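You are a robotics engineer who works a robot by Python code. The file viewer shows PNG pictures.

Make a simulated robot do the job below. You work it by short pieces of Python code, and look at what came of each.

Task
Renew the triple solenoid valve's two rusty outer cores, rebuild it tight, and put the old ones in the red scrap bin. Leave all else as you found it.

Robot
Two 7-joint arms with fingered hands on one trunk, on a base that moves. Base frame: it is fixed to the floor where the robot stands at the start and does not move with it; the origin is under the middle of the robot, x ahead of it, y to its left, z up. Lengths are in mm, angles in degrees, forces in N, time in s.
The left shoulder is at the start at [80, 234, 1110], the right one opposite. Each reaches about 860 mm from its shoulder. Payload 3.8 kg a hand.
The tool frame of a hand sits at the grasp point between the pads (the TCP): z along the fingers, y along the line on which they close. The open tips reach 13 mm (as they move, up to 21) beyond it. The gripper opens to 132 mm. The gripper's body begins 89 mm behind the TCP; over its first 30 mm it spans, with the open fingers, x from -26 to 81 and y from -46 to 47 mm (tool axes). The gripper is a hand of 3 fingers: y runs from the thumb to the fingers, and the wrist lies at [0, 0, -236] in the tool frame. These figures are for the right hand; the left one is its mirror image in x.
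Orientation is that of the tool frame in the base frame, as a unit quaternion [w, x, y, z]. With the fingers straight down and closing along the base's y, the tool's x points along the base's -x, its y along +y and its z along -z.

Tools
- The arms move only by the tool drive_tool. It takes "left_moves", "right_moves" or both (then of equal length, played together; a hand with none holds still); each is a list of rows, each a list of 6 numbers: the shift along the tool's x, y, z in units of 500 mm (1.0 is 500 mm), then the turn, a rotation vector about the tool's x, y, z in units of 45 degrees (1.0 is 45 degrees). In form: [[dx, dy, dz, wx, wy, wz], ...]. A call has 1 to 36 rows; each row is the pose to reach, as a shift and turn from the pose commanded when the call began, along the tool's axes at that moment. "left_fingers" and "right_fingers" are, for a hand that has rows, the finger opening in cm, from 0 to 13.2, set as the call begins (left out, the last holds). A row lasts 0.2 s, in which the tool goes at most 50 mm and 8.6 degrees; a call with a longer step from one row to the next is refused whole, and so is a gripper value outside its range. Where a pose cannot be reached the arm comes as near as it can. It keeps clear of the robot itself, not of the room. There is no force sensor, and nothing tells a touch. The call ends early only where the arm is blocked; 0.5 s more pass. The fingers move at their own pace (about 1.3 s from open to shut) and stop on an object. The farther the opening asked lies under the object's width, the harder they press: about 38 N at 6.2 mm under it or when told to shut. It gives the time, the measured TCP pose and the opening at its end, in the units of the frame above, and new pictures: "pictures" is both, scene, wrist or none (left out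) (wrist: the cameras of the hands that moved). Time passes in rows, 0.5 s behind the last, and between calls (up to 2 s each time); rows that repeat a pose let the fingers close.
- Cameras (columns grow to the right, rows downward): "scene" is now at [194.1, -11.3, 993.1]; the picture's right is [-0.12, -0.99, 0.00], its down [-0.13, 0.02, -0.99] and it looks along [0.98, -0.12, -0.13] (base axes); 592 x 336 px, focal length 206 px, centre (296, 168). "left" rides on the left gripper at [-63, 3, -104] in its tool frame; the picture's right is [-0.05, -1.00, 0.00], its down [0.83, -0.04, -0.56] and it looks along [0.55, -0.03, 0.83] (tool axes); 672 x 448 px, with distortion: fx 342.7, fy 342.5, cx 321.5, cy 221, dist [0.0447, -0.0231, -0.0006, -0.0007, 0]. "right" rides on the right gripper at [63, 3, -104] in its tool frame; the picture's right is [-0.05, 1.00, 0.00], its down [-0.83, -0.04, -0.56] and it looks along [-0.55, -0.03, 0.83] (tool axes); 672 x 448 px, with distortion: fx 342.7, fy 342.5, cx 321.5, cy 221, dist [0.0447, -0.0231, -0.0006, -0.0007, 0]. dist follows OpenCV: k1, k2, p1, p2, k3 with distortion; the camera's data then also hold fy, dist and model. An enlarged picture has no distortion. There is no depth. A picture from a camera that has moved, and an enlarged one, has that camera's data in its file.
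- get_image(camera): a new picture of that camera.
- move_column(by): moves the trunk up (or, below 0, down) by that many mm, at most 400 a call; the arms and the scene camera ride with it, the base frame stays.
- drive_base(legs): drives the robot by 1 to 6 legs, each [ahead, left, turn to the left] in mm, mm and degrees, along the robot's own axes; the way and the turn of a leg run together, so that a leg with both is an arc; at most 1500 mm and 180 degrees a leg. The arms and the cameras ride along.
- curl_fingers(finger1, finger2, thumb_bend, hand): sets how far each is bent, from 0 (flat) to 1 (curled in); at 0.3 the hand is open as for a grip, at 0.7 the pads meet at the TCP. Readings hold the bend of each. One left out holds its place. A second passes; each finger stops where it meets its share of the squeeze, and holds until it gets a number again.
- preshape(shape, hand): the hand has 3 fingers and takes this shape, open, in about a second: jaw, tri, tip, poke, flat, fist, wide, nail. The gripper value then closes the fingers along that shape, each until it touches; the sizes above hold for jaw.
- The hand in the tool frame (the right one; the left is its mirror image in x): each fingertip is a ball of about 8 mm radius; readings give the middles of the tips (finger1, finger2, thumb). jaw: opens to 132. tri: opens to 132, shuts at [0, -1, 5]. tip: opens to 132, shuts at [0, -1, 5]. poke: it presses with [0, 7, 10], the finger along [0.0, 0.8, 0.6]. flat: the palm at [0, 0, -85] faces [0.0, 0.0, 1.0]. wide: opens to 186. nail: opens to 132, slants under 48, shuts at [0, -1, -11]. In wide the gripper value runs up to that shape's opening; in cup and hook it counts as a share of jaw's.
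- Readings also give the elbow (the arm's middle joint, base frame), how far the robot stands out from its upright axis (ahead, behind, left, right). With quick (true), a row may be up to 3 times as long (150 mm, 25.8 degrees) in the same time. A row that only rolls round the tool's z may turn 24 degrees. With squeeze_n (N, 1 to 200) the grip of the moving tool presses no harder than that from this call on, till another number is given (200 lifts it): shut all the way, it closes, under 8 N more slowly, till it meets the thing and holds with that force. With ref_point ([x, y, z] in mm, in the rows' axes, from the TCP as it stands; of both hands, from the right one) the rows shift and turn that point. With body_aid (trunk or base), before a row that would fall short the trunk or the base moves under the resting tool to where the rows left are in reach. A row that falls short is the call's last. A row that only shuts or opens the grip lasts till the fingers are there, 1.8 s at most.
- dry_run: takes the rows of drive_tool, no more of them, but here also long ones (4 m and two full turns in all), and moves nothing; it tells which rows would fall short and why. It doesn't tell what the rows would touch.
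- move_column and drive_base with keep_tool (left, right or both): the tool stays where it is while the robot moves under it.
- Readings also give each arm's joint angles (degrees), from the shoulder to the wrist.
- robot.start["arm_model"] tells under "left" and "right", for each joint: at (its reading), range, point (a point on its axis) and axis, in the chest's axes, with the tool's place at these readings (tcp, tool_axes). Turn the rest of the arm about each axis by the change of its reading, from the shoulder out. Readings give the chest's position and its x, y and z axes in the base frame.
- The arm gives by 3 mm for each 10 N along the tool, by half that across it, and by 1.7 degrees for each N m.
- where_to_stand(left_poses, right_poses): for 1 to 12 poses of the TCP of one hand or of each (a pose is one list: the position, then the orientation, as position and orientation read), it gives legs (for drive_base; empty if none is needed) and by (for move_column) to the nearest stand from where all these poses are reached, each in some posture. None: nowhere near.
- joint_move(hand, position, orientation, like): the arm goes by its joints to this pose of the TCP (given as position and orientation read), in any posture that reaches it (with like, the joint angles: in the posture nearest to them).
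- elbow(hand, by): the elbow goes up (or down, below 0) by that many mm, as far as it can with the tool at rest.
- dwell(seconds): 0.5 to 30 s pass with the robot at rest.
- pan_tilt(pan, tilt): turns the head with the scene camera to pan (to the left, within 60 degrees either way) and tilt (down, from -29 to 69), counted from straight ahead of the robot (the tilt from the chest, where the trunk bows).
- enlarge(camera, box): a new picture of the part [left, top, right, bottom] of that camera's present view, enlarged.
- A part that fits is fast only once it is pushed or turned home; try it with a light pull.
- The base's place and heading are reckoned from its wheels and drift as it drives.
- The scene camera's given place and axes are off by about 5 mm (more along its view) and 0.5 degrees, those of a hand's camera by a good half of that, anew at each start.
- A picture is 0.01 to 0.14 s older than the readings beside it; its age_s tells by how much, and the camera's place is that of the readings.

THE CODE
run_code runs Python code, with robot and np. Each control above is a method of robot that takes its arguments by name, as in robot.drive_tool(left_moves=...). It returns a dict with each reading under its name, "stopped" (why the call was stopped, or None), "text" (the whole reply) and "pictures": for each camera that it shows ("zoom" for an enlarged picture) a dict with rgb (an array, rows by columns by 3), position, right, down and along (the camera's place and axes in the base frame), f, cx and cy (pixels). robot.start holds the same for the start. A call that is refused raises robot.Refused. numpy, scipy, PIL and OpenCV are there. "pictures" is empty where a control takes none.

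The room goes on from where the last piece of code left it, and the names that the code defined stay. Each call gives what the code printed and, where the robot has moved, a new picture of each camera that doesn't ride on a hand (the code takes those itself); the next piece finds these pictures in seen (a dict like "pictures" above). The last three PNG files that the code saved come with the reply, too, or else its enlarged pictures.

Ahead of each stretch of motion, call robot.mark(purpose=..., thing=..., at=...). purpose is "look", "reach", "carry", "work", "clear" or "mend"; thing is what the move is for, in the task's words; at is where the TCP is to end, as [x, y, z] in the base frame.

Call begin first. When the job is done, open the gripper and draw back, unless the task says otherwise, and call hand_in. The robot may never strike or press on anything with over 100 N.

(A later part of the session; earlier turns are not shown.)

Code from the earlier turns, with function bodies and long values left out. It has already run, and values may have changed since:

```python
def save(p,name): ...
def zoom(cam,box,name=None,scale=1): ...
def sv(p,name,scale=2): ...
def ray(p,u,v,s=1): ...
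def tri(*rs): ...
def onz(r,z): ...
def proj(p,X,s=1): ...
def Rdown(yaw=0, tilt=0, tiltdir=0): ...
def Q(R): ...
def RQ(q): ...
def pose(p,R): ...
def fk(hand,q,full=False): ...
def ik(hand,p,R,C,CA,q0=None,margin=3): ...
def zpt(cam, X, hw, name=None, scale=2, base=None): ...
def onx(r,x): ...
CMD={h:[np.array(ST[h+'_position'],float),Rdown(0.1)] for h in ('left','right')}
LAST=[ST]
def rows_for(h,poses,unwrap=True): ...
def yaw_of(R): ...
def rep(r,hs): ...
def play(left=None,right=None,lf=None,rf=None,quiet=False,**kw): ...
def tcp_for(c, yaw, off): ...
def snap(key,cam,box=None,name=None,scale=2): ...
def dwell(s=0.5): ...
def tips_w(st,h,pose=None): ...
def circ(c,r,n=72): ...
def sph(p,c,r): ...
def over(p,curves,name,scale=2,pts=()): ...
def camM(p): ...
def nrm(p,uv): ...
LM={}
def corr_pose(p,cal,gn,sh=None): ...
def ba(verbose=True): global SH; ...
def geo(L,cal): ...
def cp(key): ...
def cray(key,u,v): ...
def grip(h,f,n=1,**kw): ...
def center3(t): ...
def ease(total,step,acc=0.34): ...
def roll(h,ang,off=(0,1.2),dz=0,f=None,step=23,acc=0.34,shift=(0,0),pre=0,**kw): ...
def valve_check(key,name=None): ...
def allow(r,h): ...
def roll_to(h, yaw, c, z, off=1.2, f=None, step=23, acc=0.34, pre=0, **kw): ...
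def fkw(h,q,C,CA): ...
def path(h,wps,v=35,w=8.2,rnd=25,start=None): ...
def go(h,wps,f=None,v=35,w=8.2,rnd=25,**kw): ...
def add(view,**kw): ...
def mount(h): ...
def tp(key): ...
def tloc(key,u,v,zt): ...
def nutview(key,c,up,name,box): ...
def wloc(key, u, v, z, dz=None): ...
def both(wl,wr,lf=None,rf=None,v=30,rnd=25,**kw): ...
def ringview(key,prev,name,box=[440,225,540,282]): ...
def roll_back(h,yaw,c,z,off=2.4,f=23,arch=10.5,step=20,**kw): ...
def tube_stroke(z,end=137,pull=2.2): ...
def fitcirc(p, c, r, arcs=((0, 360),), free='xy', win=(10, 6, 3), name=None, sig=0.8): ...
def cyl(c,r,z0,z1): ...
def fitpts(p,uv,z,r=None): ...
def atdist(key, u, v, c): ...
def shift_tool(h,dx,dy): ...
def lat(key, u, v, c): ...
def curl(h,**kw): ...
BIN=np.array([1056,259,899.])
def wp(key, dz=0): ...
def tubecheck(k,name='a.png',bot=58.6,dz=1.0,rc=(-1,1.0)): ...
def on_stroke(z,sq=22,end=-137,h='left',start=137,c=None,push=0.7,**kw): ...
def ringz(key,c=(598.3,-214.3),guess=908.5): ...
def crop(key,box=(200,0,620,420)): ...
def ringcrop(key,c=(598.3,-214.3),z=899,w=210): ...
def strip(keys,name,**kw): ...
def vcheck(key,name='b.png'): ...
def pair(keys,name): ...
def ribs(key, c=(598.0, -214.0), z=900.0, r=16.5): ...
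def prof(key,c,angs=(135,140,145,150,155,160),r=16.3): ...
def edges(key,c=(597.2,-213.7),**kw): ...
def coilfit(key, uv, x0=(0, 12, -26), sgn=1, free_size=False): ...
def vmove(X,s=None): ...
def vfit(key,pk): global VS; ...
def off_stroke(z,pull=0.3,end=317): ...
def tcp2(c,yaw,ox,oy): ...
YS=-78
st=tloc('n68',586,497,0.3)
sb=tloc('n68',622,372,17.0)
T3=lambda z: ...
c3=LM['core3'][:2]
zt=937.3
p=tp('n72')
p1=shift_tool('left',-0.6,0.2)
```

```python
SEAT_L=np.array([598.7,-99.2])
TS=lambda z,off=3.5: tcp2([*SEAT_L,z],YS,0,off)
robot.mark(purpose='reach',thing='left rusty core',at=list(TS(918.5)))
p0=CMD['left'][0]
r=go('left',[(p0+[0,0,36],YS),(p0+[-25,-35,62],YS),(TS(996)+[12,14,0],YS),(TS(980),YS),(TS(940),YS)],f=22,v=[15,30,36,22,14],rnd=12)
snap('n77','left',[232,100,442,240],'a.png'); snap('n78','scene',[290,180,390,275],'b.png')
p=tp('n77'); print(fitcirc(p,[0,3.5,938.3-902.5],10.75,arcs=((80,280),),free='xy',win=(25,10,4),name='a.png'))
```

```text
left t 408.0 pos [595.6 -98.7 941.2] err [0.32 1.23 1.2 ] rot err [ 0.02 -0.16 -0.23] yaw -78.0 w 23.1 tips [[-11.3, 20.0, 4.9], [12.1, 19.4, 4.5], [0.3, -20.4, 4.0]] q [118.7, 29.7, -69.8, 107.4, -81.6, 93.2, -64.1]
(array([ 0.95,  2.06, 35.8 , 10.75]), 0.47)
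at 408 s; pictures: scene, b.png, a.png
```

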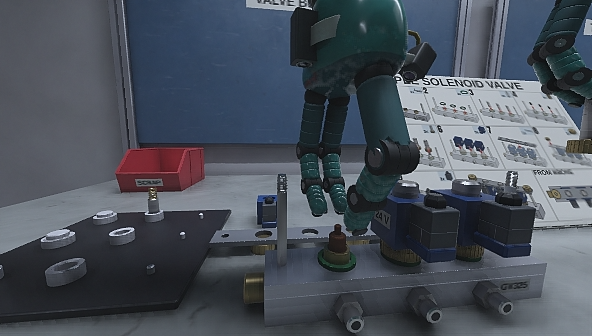

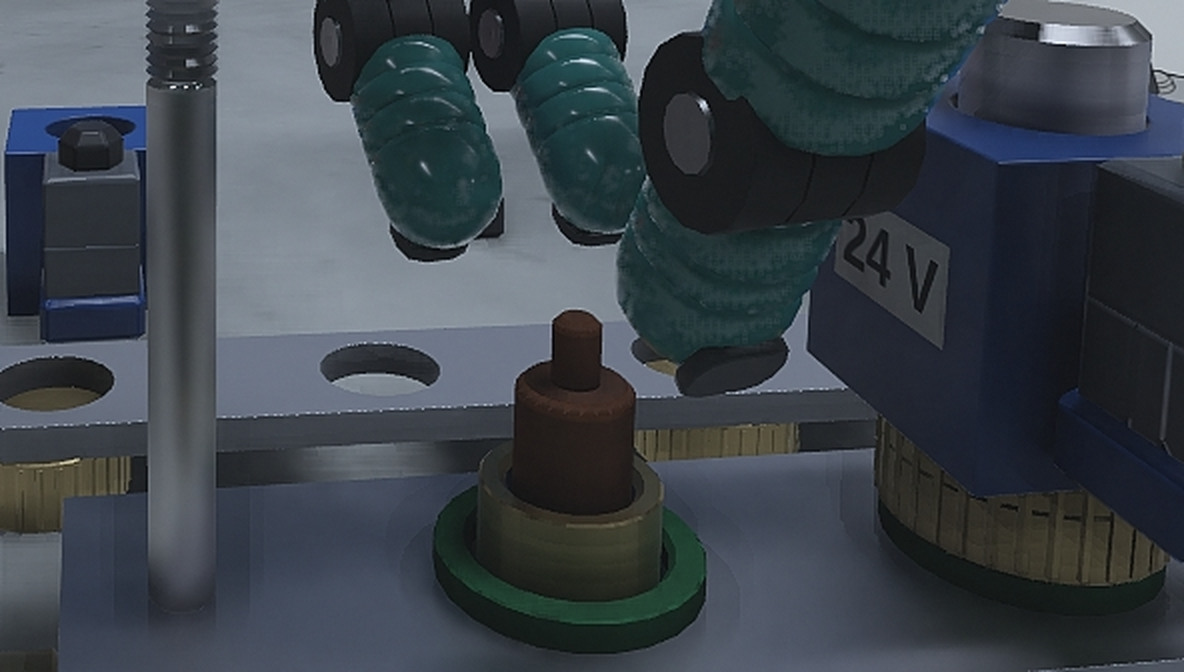

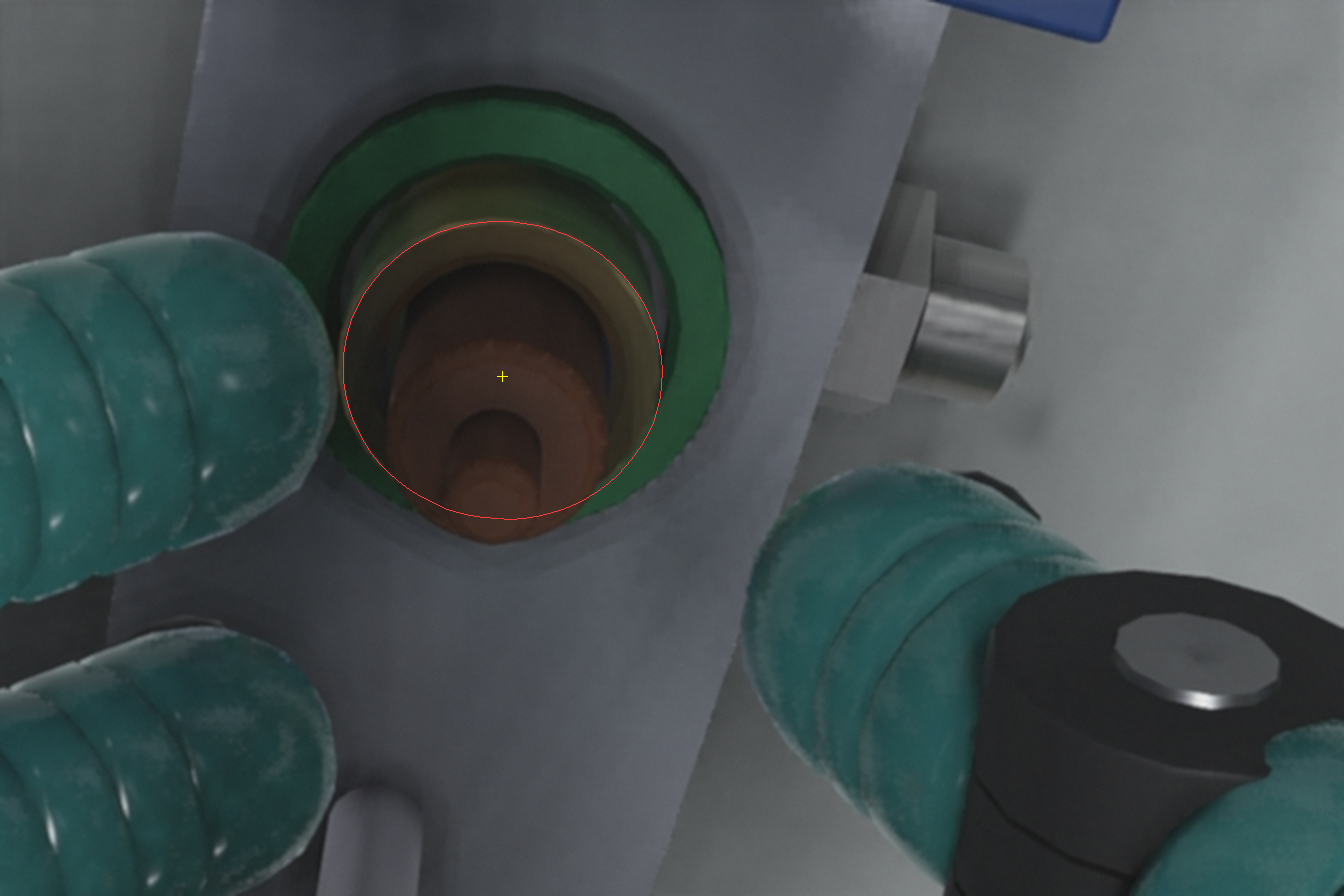

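```python
zn=lat('n78',430,262,np.array([614,-83]))[1]; print(zn,lat('n78',730,396,np.array([574,-103])))
p1=shift_tool('left',0.9,-1.4)
zc=940-(zn+14.3-917.2); print(zc)
r=go('left',[([p1[0],p1[1],932],YS),([p1[0],p1[1],zc],YS)],v=[6,7],rnd=2)
r=grip('left',0,squeeze_n=8); print(center3(r['left_fingertips']))
snap('n79','left',[232,120,412,240],'a.png'); snap('n80','scene',[290,180,390,275],'b.png')
```

```text
925.08 (-2.5, 925.74, array([0.41, 0.91]))
917.82
left t 409.3 pos [592.9 -97.1 918.1] err [-0.82  2.24  0.28] rot err [ 0.02 -0.16 -0.14] yaw -78.0 w 23.1 tips [[-11.3, 20.0, 4.9], [12.1, 19.4, 4.5], [0.3, -20.4, 4.0]] q [116.6, 29.3, -71.6, 108.5, -84.2, 91.6, -63.4]
left t 410.8 pos [594.  -97.4 919.3] err [0.28 1.94 1.48] rot err [ 0.02 -0.16 -0.23] yaw -78.0 w 2.3 tips [[-11.5, 13.0, 4.9], [12.2, 9.1, 4.2], [-0.2, -9.9, 3.7]] q [116.7, 29.3, -71.6, 108.5, -84.1, 91.7, -63.4]
(array([-0.8 ,  4.04]), np.float64(13.953245559343566))
at 411 s; pictures: scene, a.png, b.png
```

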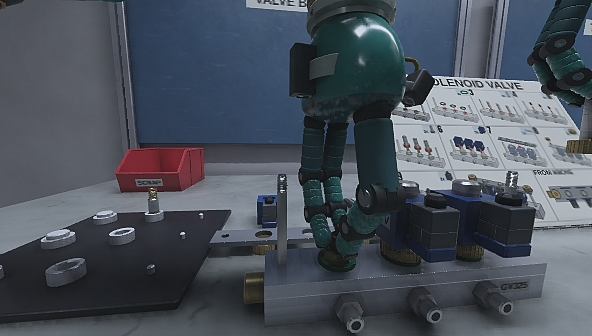

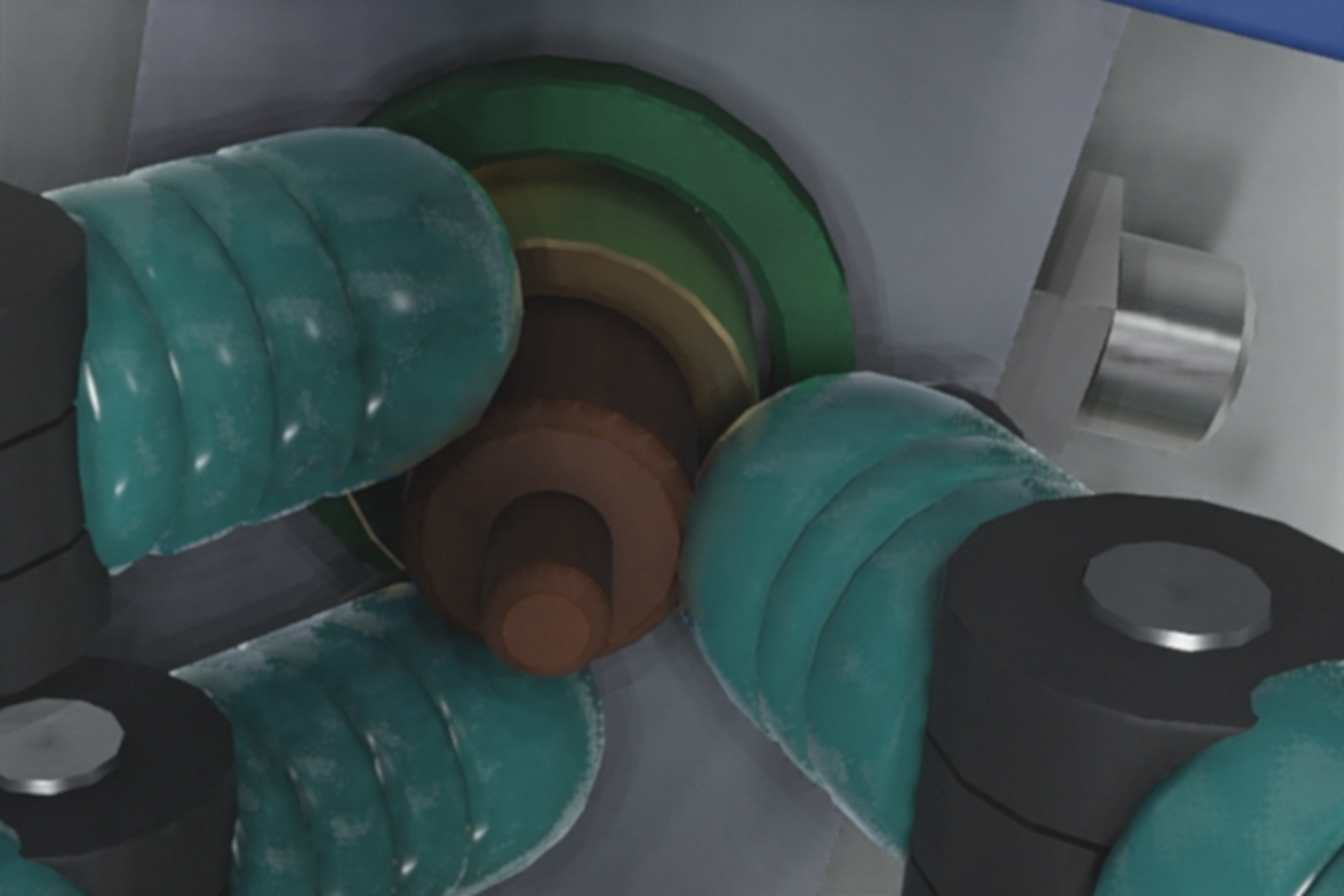

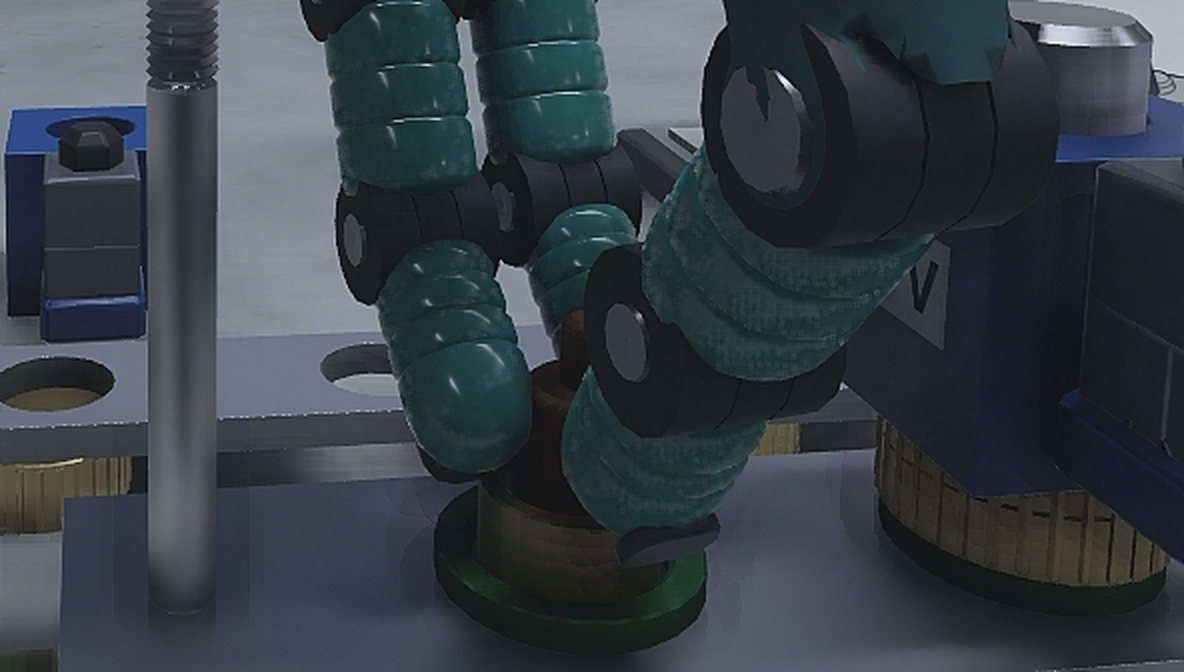

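```python
robot.mark(purpose='carry',thing='left rusty core: to the scrap bin',at=[1056,235,899])
CORE_GRIP_L=CMD['left'][0].copy()
p1=shift_tool('left',0.3,-0.5)
r=go('left',[(p1+[0,0,4],YS),(p1+[0,0,36],YS)],v=[3,7],rnd=1)
snap('n81','left',[232,100,442,240],'a.png'); snap('n82','scene',[290,170,390,275],'b.png')
print(BIN)
```

```text
left t 412.6 pos [591.9 -96.7 953.5] err [-1.27  2.45 -0.32] rot err [ 0.02 -0.16 -0.23] yaw -78.0 w 1.6 tips [[-11.5, 13.0, 4.9], [12.1, 5.9, 5.7], [-0.5, -8.5, 4.6]] q [119.6, 30.0, -68.5, 107.5, -80.2, 94.3, -63.7]
[1056.  259.  899.]
at 413 s; pictures: scene, a.png, b.png
```

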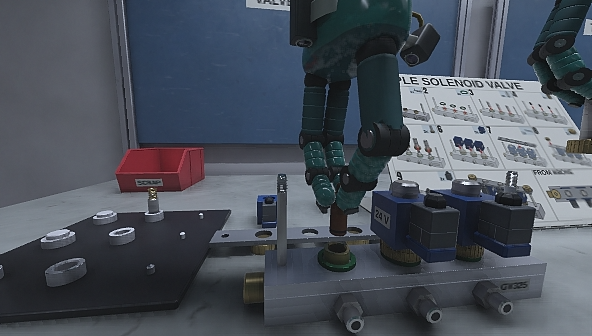

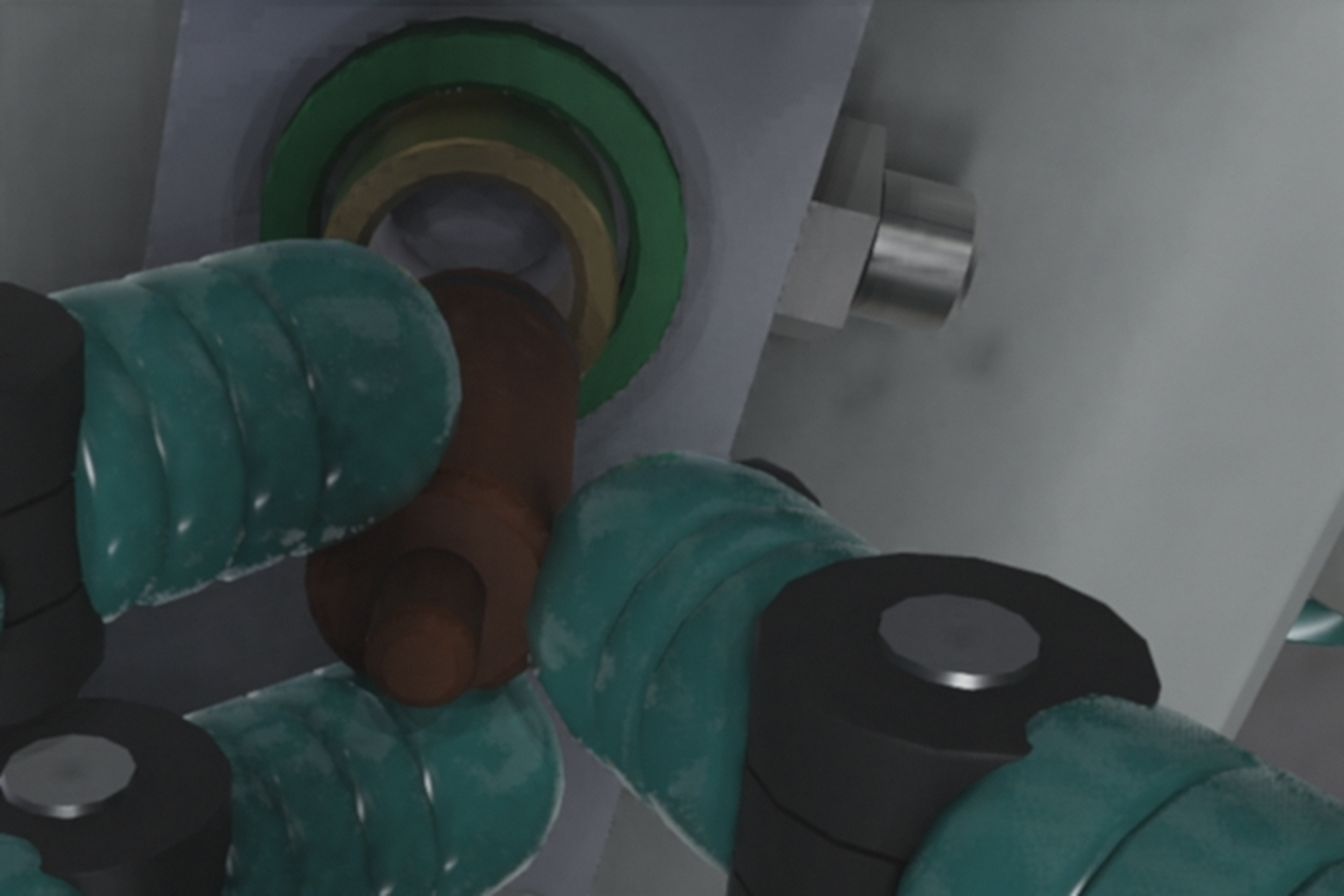

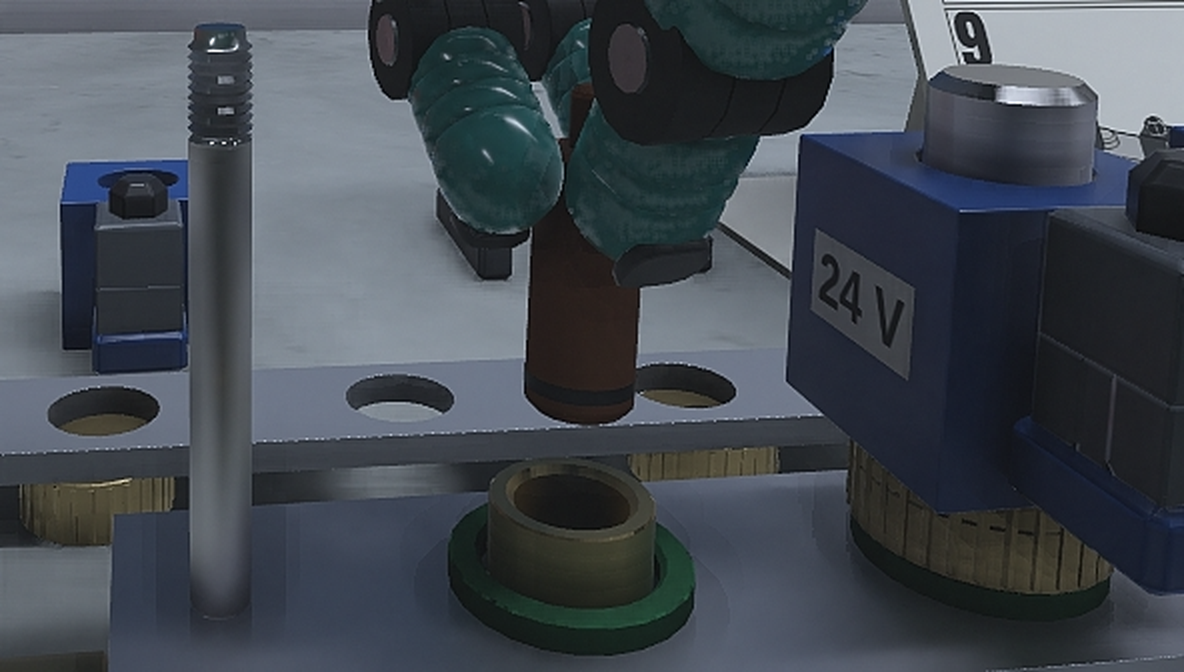

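```python
p0=CMD['left'][0]
W=[(p0+[4,0,62],YS),([850,170,1020],-30,20,0),([1010,261,990],0,40,0),([1040,260,940],0,40,0)]
P=path('left',W,v=[22,40,38,20],rnd=25); print(len(P))
print(robot.dry_run(left_moves=rows_for('left',P))['text'][:600])
r=go('left',W,v=[22,40,38,20],rnd=25)
snap('n83','left',None,'a.png'); snap('n84','scene',[90,110,230,200],'b.png')
```

```text
21
every row is in reach
left fingertips at the last pose, as now bent (base frame): [[1053.0, 274.0, 943.0], [1034.0, 267.0, 928.0], [1043.0, 253.0, 936.0]]
left t 417.2 pos [1040.5  258.7  938.7] err [ 0.5 -1.3 -1.3] rot err [-0.1   0.01 -0.4 ] yaw 0.0 w 1.6 tips [[-11.5, 13.0, 4.9], [12.3, 5.6, 3.4], [-0.2, -6.7, 4.0]] q [101.7, 55.3, -66.6, 57.2, -110.3, 56.5, -60.6]
at 417 s; pictures: scene, a.png, b.png
```

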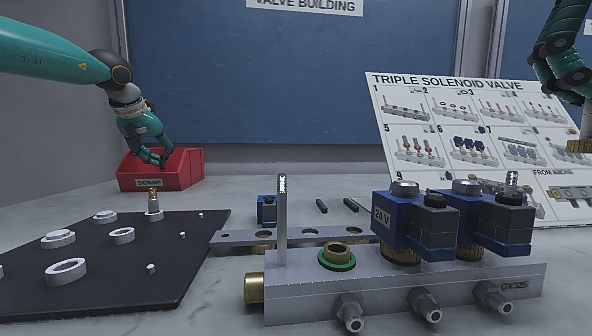

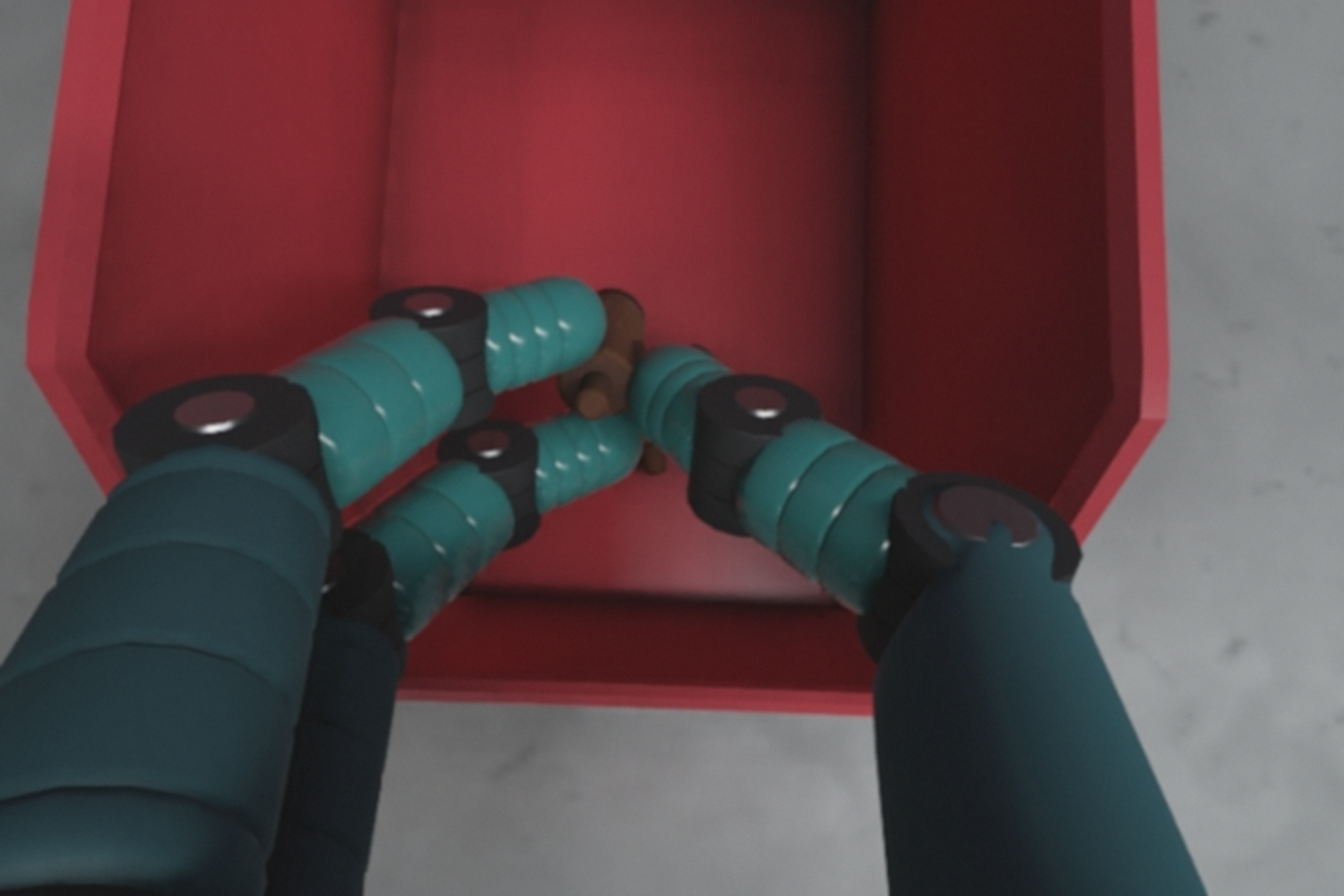

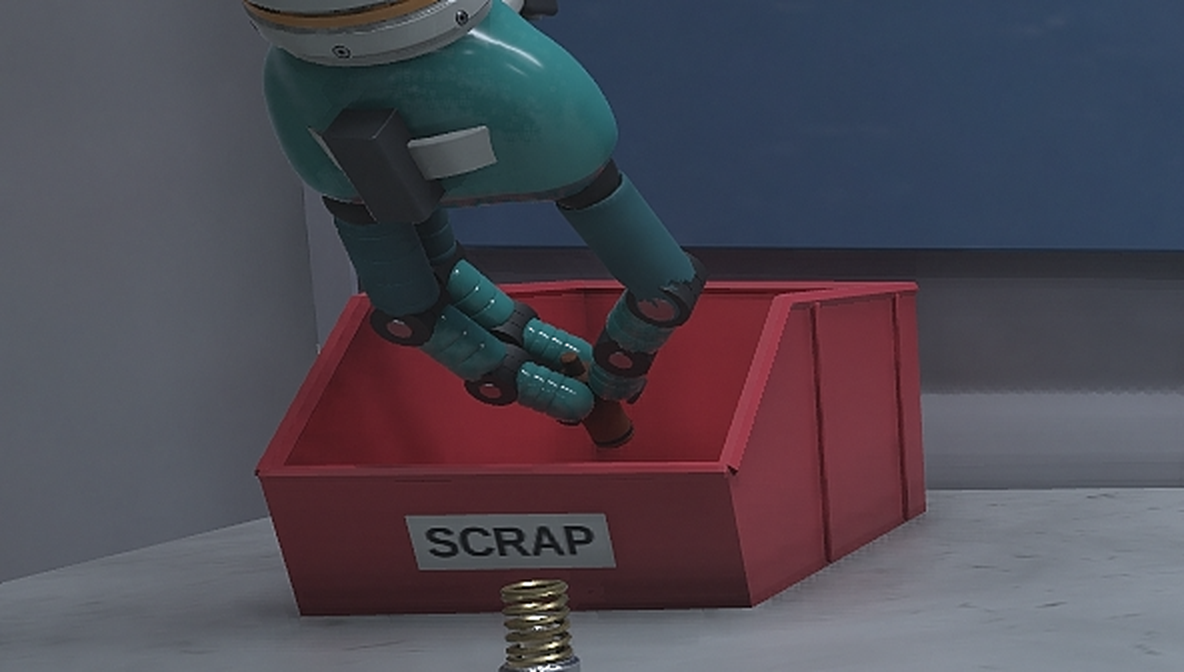

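```python
p=cp('n83')
print('core1 pin',onz(cray('n83',655,465),871))
for nm,(u,v,z) in dict(floorL=(382,280,864),floorR=(865,400,864),floorFront=(650,596,864),rimL=(88,358,948),rimR=(1114,400,948),lip=(650,690,910)).items(): print(nm,onz(cray('n83',u,v),z))
for zt in (-40,-48): print(tloc('n83',113,440,zt),tloc('n83',1082,560,zt))
snap('n85','left',[270,170,390,250],'a.png')
```

```text
core1 pin [1032.71  251.13  871.  ]
floorL [1082.64  329.93  864.  ]
floorR [1054.25  191.6   864.  ]
floorFront [997.21 250.89 864.  ]
rimL [1039.64  342.05  948.  ]
rimR [1040.1  181.5  948. ]
lip [983.47 252.3  910.  ]
[-14.59  55.25 -40.  ] [ -3.23 -56.23 -40.  ]
[-20.28  48.26 -48.  ] [-10.37 -48.98 -48.  ]
at 417 s; pictures: a.png
```

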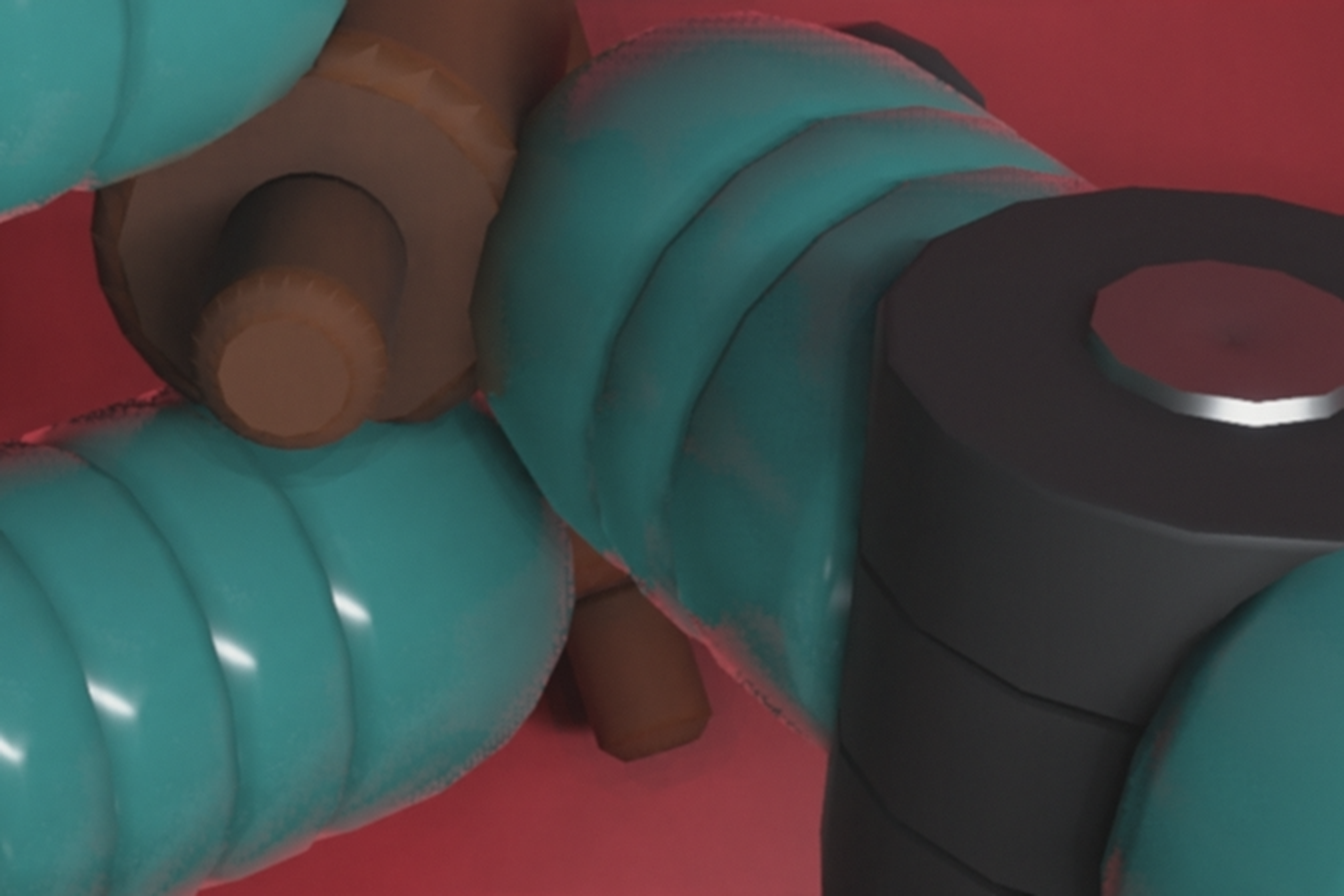

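```python
r=go('left',[([1066,267.5,899.5],0,40,0)],v=14)
r=grip('left',24,squeeze_n=10)
snap('n86','left',None,'a.png')
```

```text
left t 418.5 pos [1066.3  268.   898.4] err [ 0.3  0.5 -1.1] rot err [-0.1   0.01 -0.4 ] yaw 0.0 w 1.5 tips [[-11.5, 13.0, 4.9], [12.3, 5.6, 3.4], [-0.2, -6.7, 4.0]] q [100.3, 47.6, -66.0, 41.6, -107.7, 50.9, -70.2]
left t 420.0 pos [1066.4  267.9  898.3] err [ 0.4  0.4 -1.2] rot err [-0.1   0.01 -0.4 ] yaw 0.0 w 32.1 tips [[-12.4, 29.1, 4.7], [12.4, 25.2, 5.1], [0.3, -21.2, 4.2]] q [100.3, 47.6, -66.0, 41.6, -107.7, 50.8, -70.0]
at 420 s; pictures: scene, a.png
```

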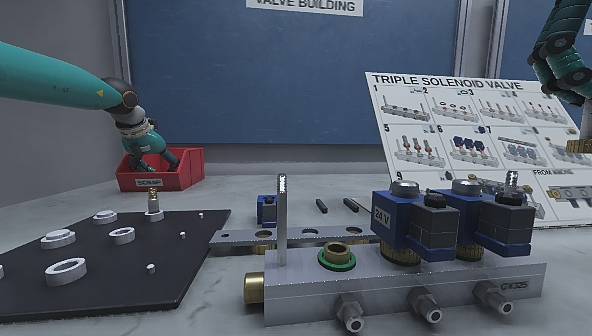

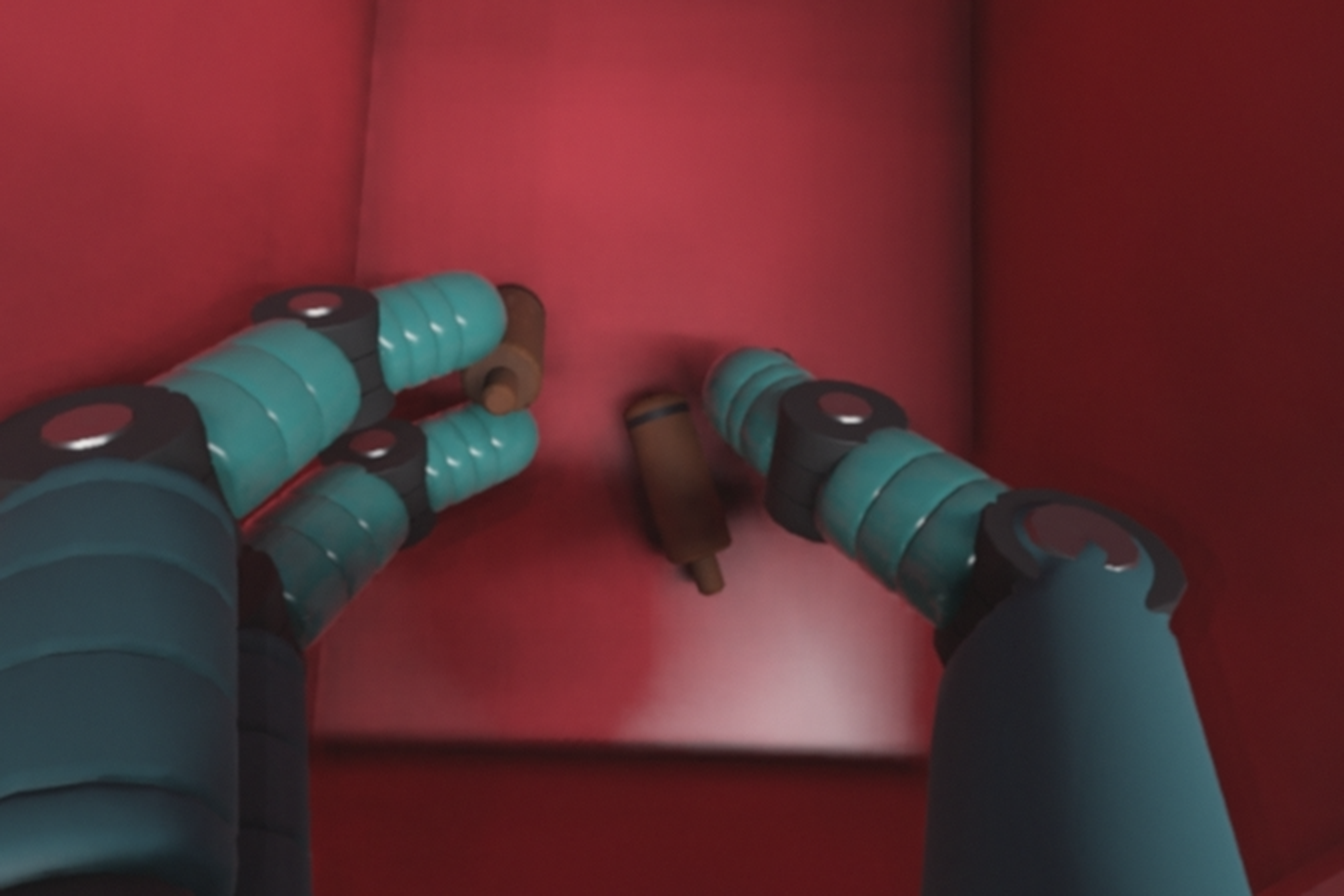

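```python
print(LAST[0]['left_bend'])
snap('n87','scene',[90,110,230,200],'b.png')
for k in ('n84','n87'):
    p=cp(k); print([np.round(proj(p,LM[q],2),1) for q in ('binFL','binFR')])
print(tloc('n86',85,425,-42),tloc('n83',215,410,-42))
print(onz(cray('n86',357,280),864),onz(cray('n86',975,400),864),onz(cray('n86',650,745),864))
```

```text
[0.57, 0.6, 0.62]
[array([300.5, 615.9]), array([755.2, 607.9])]
[array([300.5, 615.9]), array([755.2, 607.9])]
[-17.74  55.64 -42.  ] [-20.34  42.04 -42.  ]
[1095.89  329.89  864.  ] [1074.91  190.8   864.  ] [998.46 261.19 864.  ]
at 422 s; pictures: b.png
```

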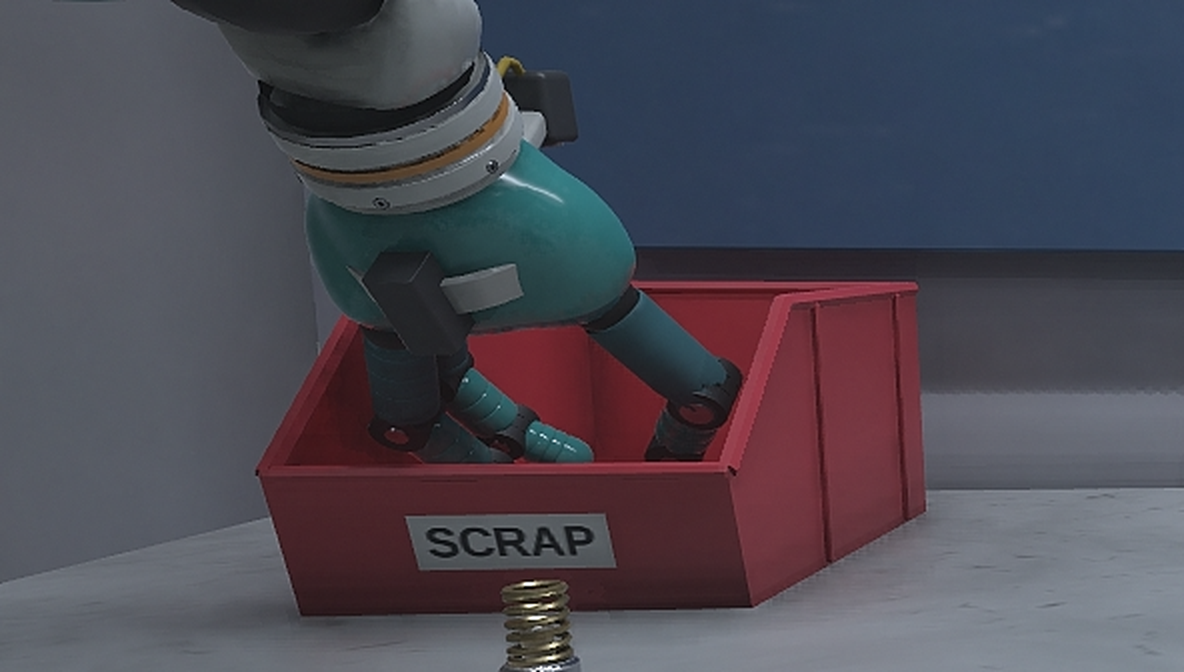

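```python
r=robot.get_image(camera='left'); print(r['text']); sv(r['pictures']['left'],'a.png',2)
```

```text
taken
at 422 s; pictures: a.png
```

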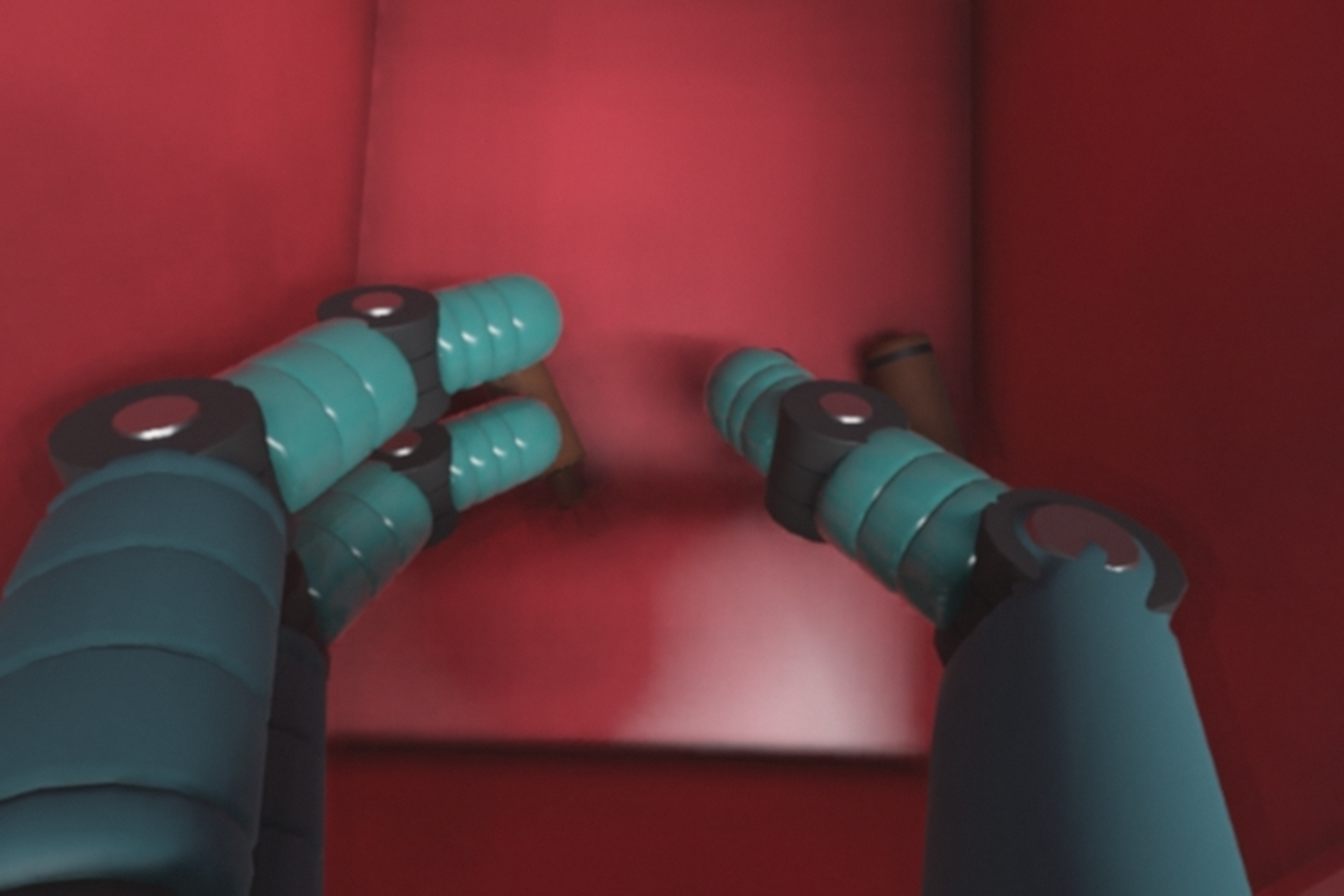

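```python
TLT,TDR=4.3,-19
GP=np.array([-5.5,0.4,4.6])
def tcp3(X,yaw=YS,tilt=TLT,d=TDR,o=None): return np.array(X,float)-Rdown(yaw,tilt,d).apply(GP if o is None else o)
C3=np.array([776.0,138.6])
robot.mark(purpose='reach',thing='new core with spring',at=list(tcp3([*C3,899.5])))
W=[([1032,263,945],0,40,0),([975,255,1000],0,40,0),(tcp3([*C3,985])+[25,15,0],-70,8,-10),(tcp3([*C3,965]),YS,TLT,TDR),(tcp3([*C3,935]),YS,TLT,TDR)]
r=go('left',W,v=[22,32,35,22,13],rnd=15)
snap('n88','left',[232,100,442,240],'a.png'); snap('n89','scene',[115,160,195,225],'b.png')
```

```text
left t 425.6 pos [774.3 144.9 939.4] err [0.15 0.89 0.05] rot err [0.11 0.1  0.02] yaw -77.9 w 25.4 tips [[-11.9, 19.5, 4.3], [11.1, 21.9, 5.2], [0.3, -21.2, 4.2]] q [106.9, 64.5, -68.4, 98.9, -85.5, 91.1, -108.9]
at 426 s; pictures: scene, a.png, b.png
```

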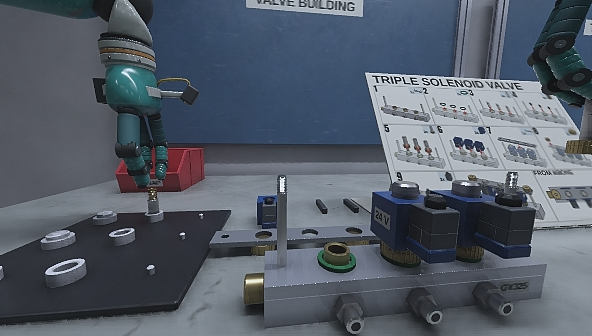

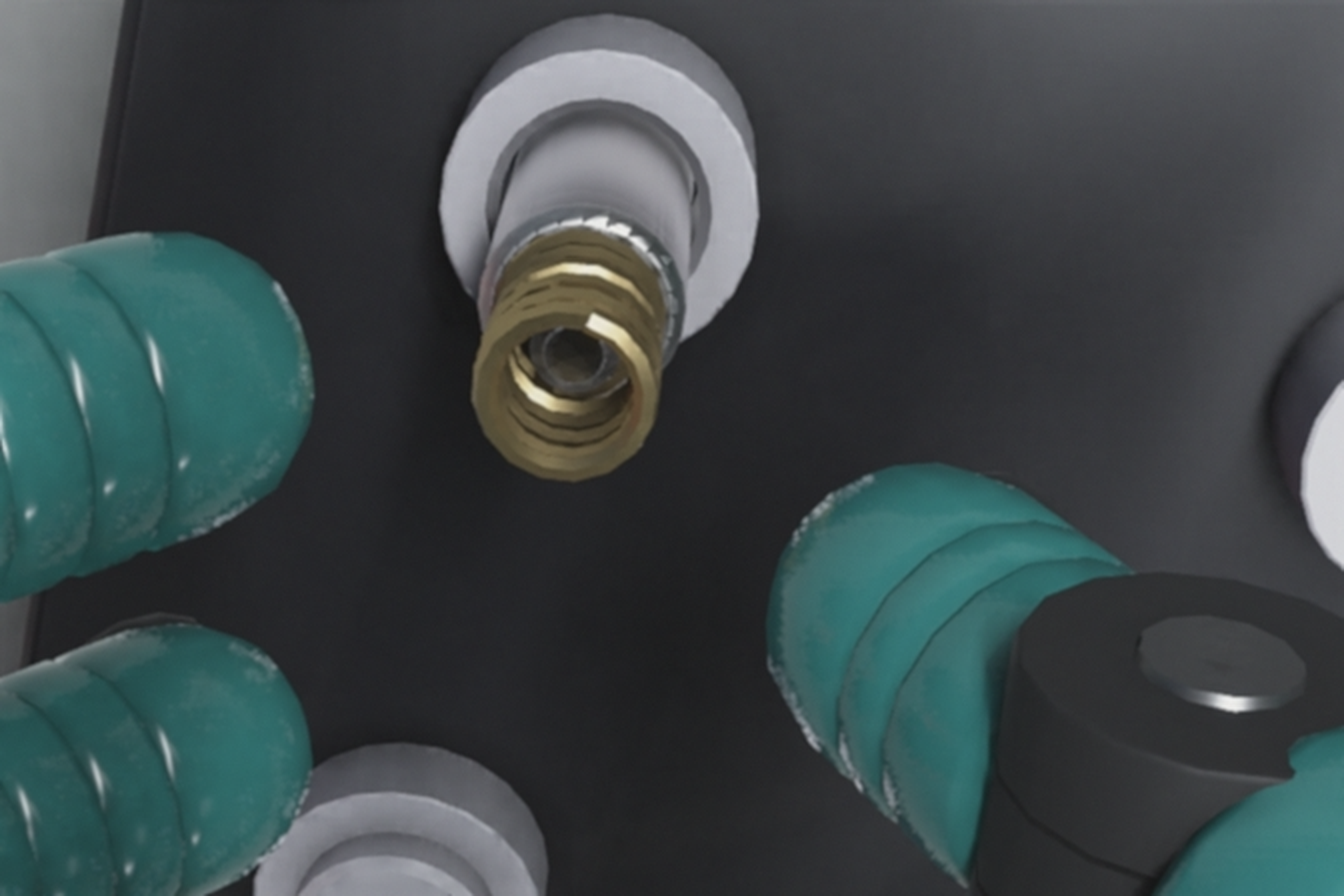

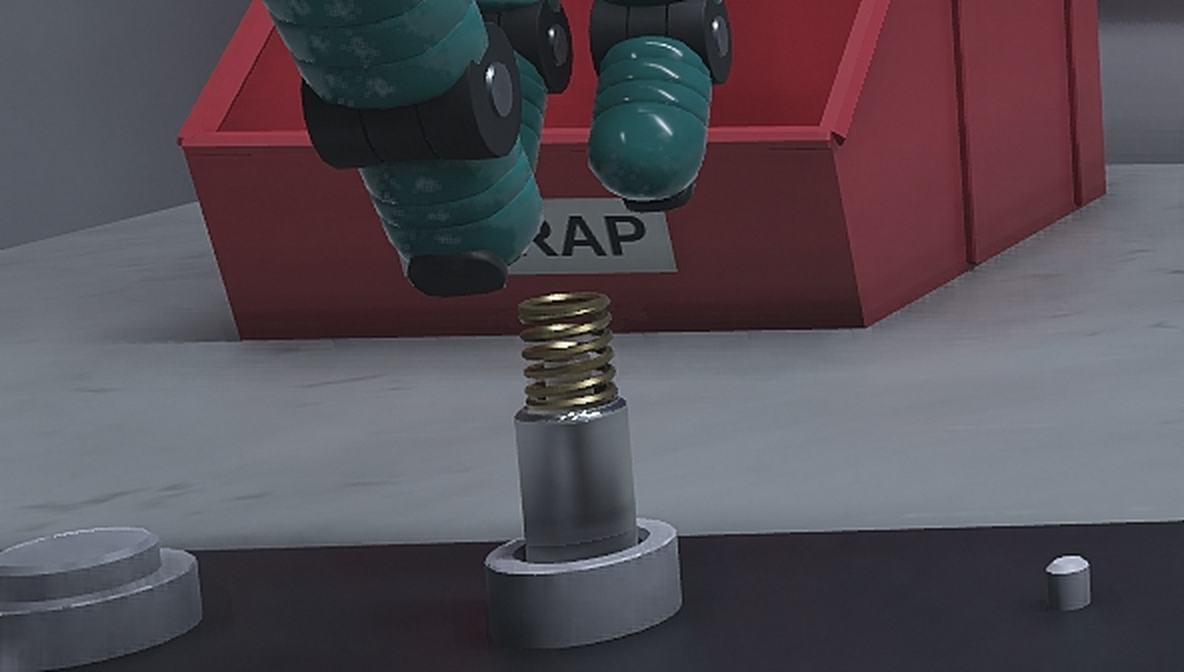

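```python
p=wp('n88',0.8)
xc,e=fitcirc(p,[*C3,880],12,arcs=((180,380),),free='xy',win=(25,10,4)); print(xc,e)
print('pin',onz(ray(p,574,356,2),910),'spring top',onz(ray(p,567,393,2),917.5))
print('nails',lat('n89',455,296,np.array([754,140])),lat('n89',660,211,np.array([797,137])))
over(p,[circ(xc[:3],xc[3]),circ([xc[0],xc[1],900.2],7)],'a.png')
```

```text
[774.59 139.05 880.    12.  ] 0.2
pin [774.53 139.07 910.  ] spring top [774.61 138.63 917.5 ]
nails (1.42, 923.77, array([-0.5 ,  0.86])) (-1.04, 927.17, array([-0.45,  0.89]))
at 426 s; pictures: a.png
```

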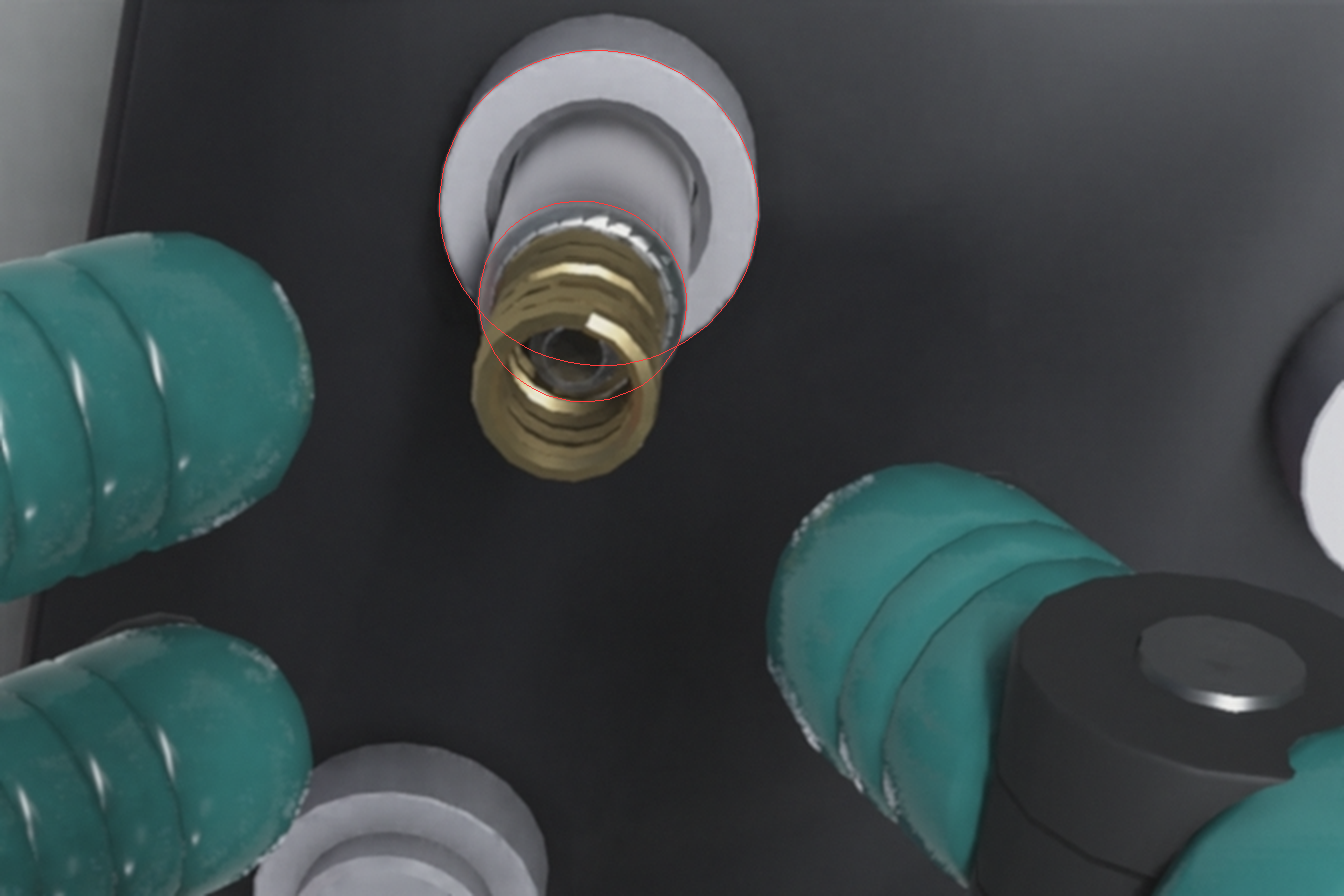

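```python
C3=np.array([774.6,139.3])
r=go('left',[(tcp3([*C3,926]),YS,TLT,TDR),(tcp3([*C3,898.3]),YS,TLT,TDR)],v=[7,9],rnd=2)
snap('n90','left',[232,100,442,240],'a.png'); snap('n91','scene',[115,170,195,230],'b.png')
p=wp('n90',0.4)
xc,e=fitcirc(p,[*C3,880],12,arcs=((200,360),),free='xy',win=(25,10,4)); print(xc,e)
over(p,[circ(xc[:3],xc[3]),circ([xc[0],xc[1],900.2],7),circ([xc[0],xc[1],917.5],5.7)],'a.png')
```

```text
left t 427.2 pos [770.  148.6 900.9] err [-2.75  3.89 -1.75] rot err [0.02 0.01 0.27] yaw -77.9 w 25.4 tips [[-11.9, 19.5, 4.3], [11.1, 21.9, 5.2], [0.3, -21.2, 4.2]] q [104.0, 65.0, -70.9, 101.1, -88.1, 86.6, -108.0]
[774.87 141.04 880.    12.  ] 1.38
at 427 s; pictures: scene, b.png, a.png
```

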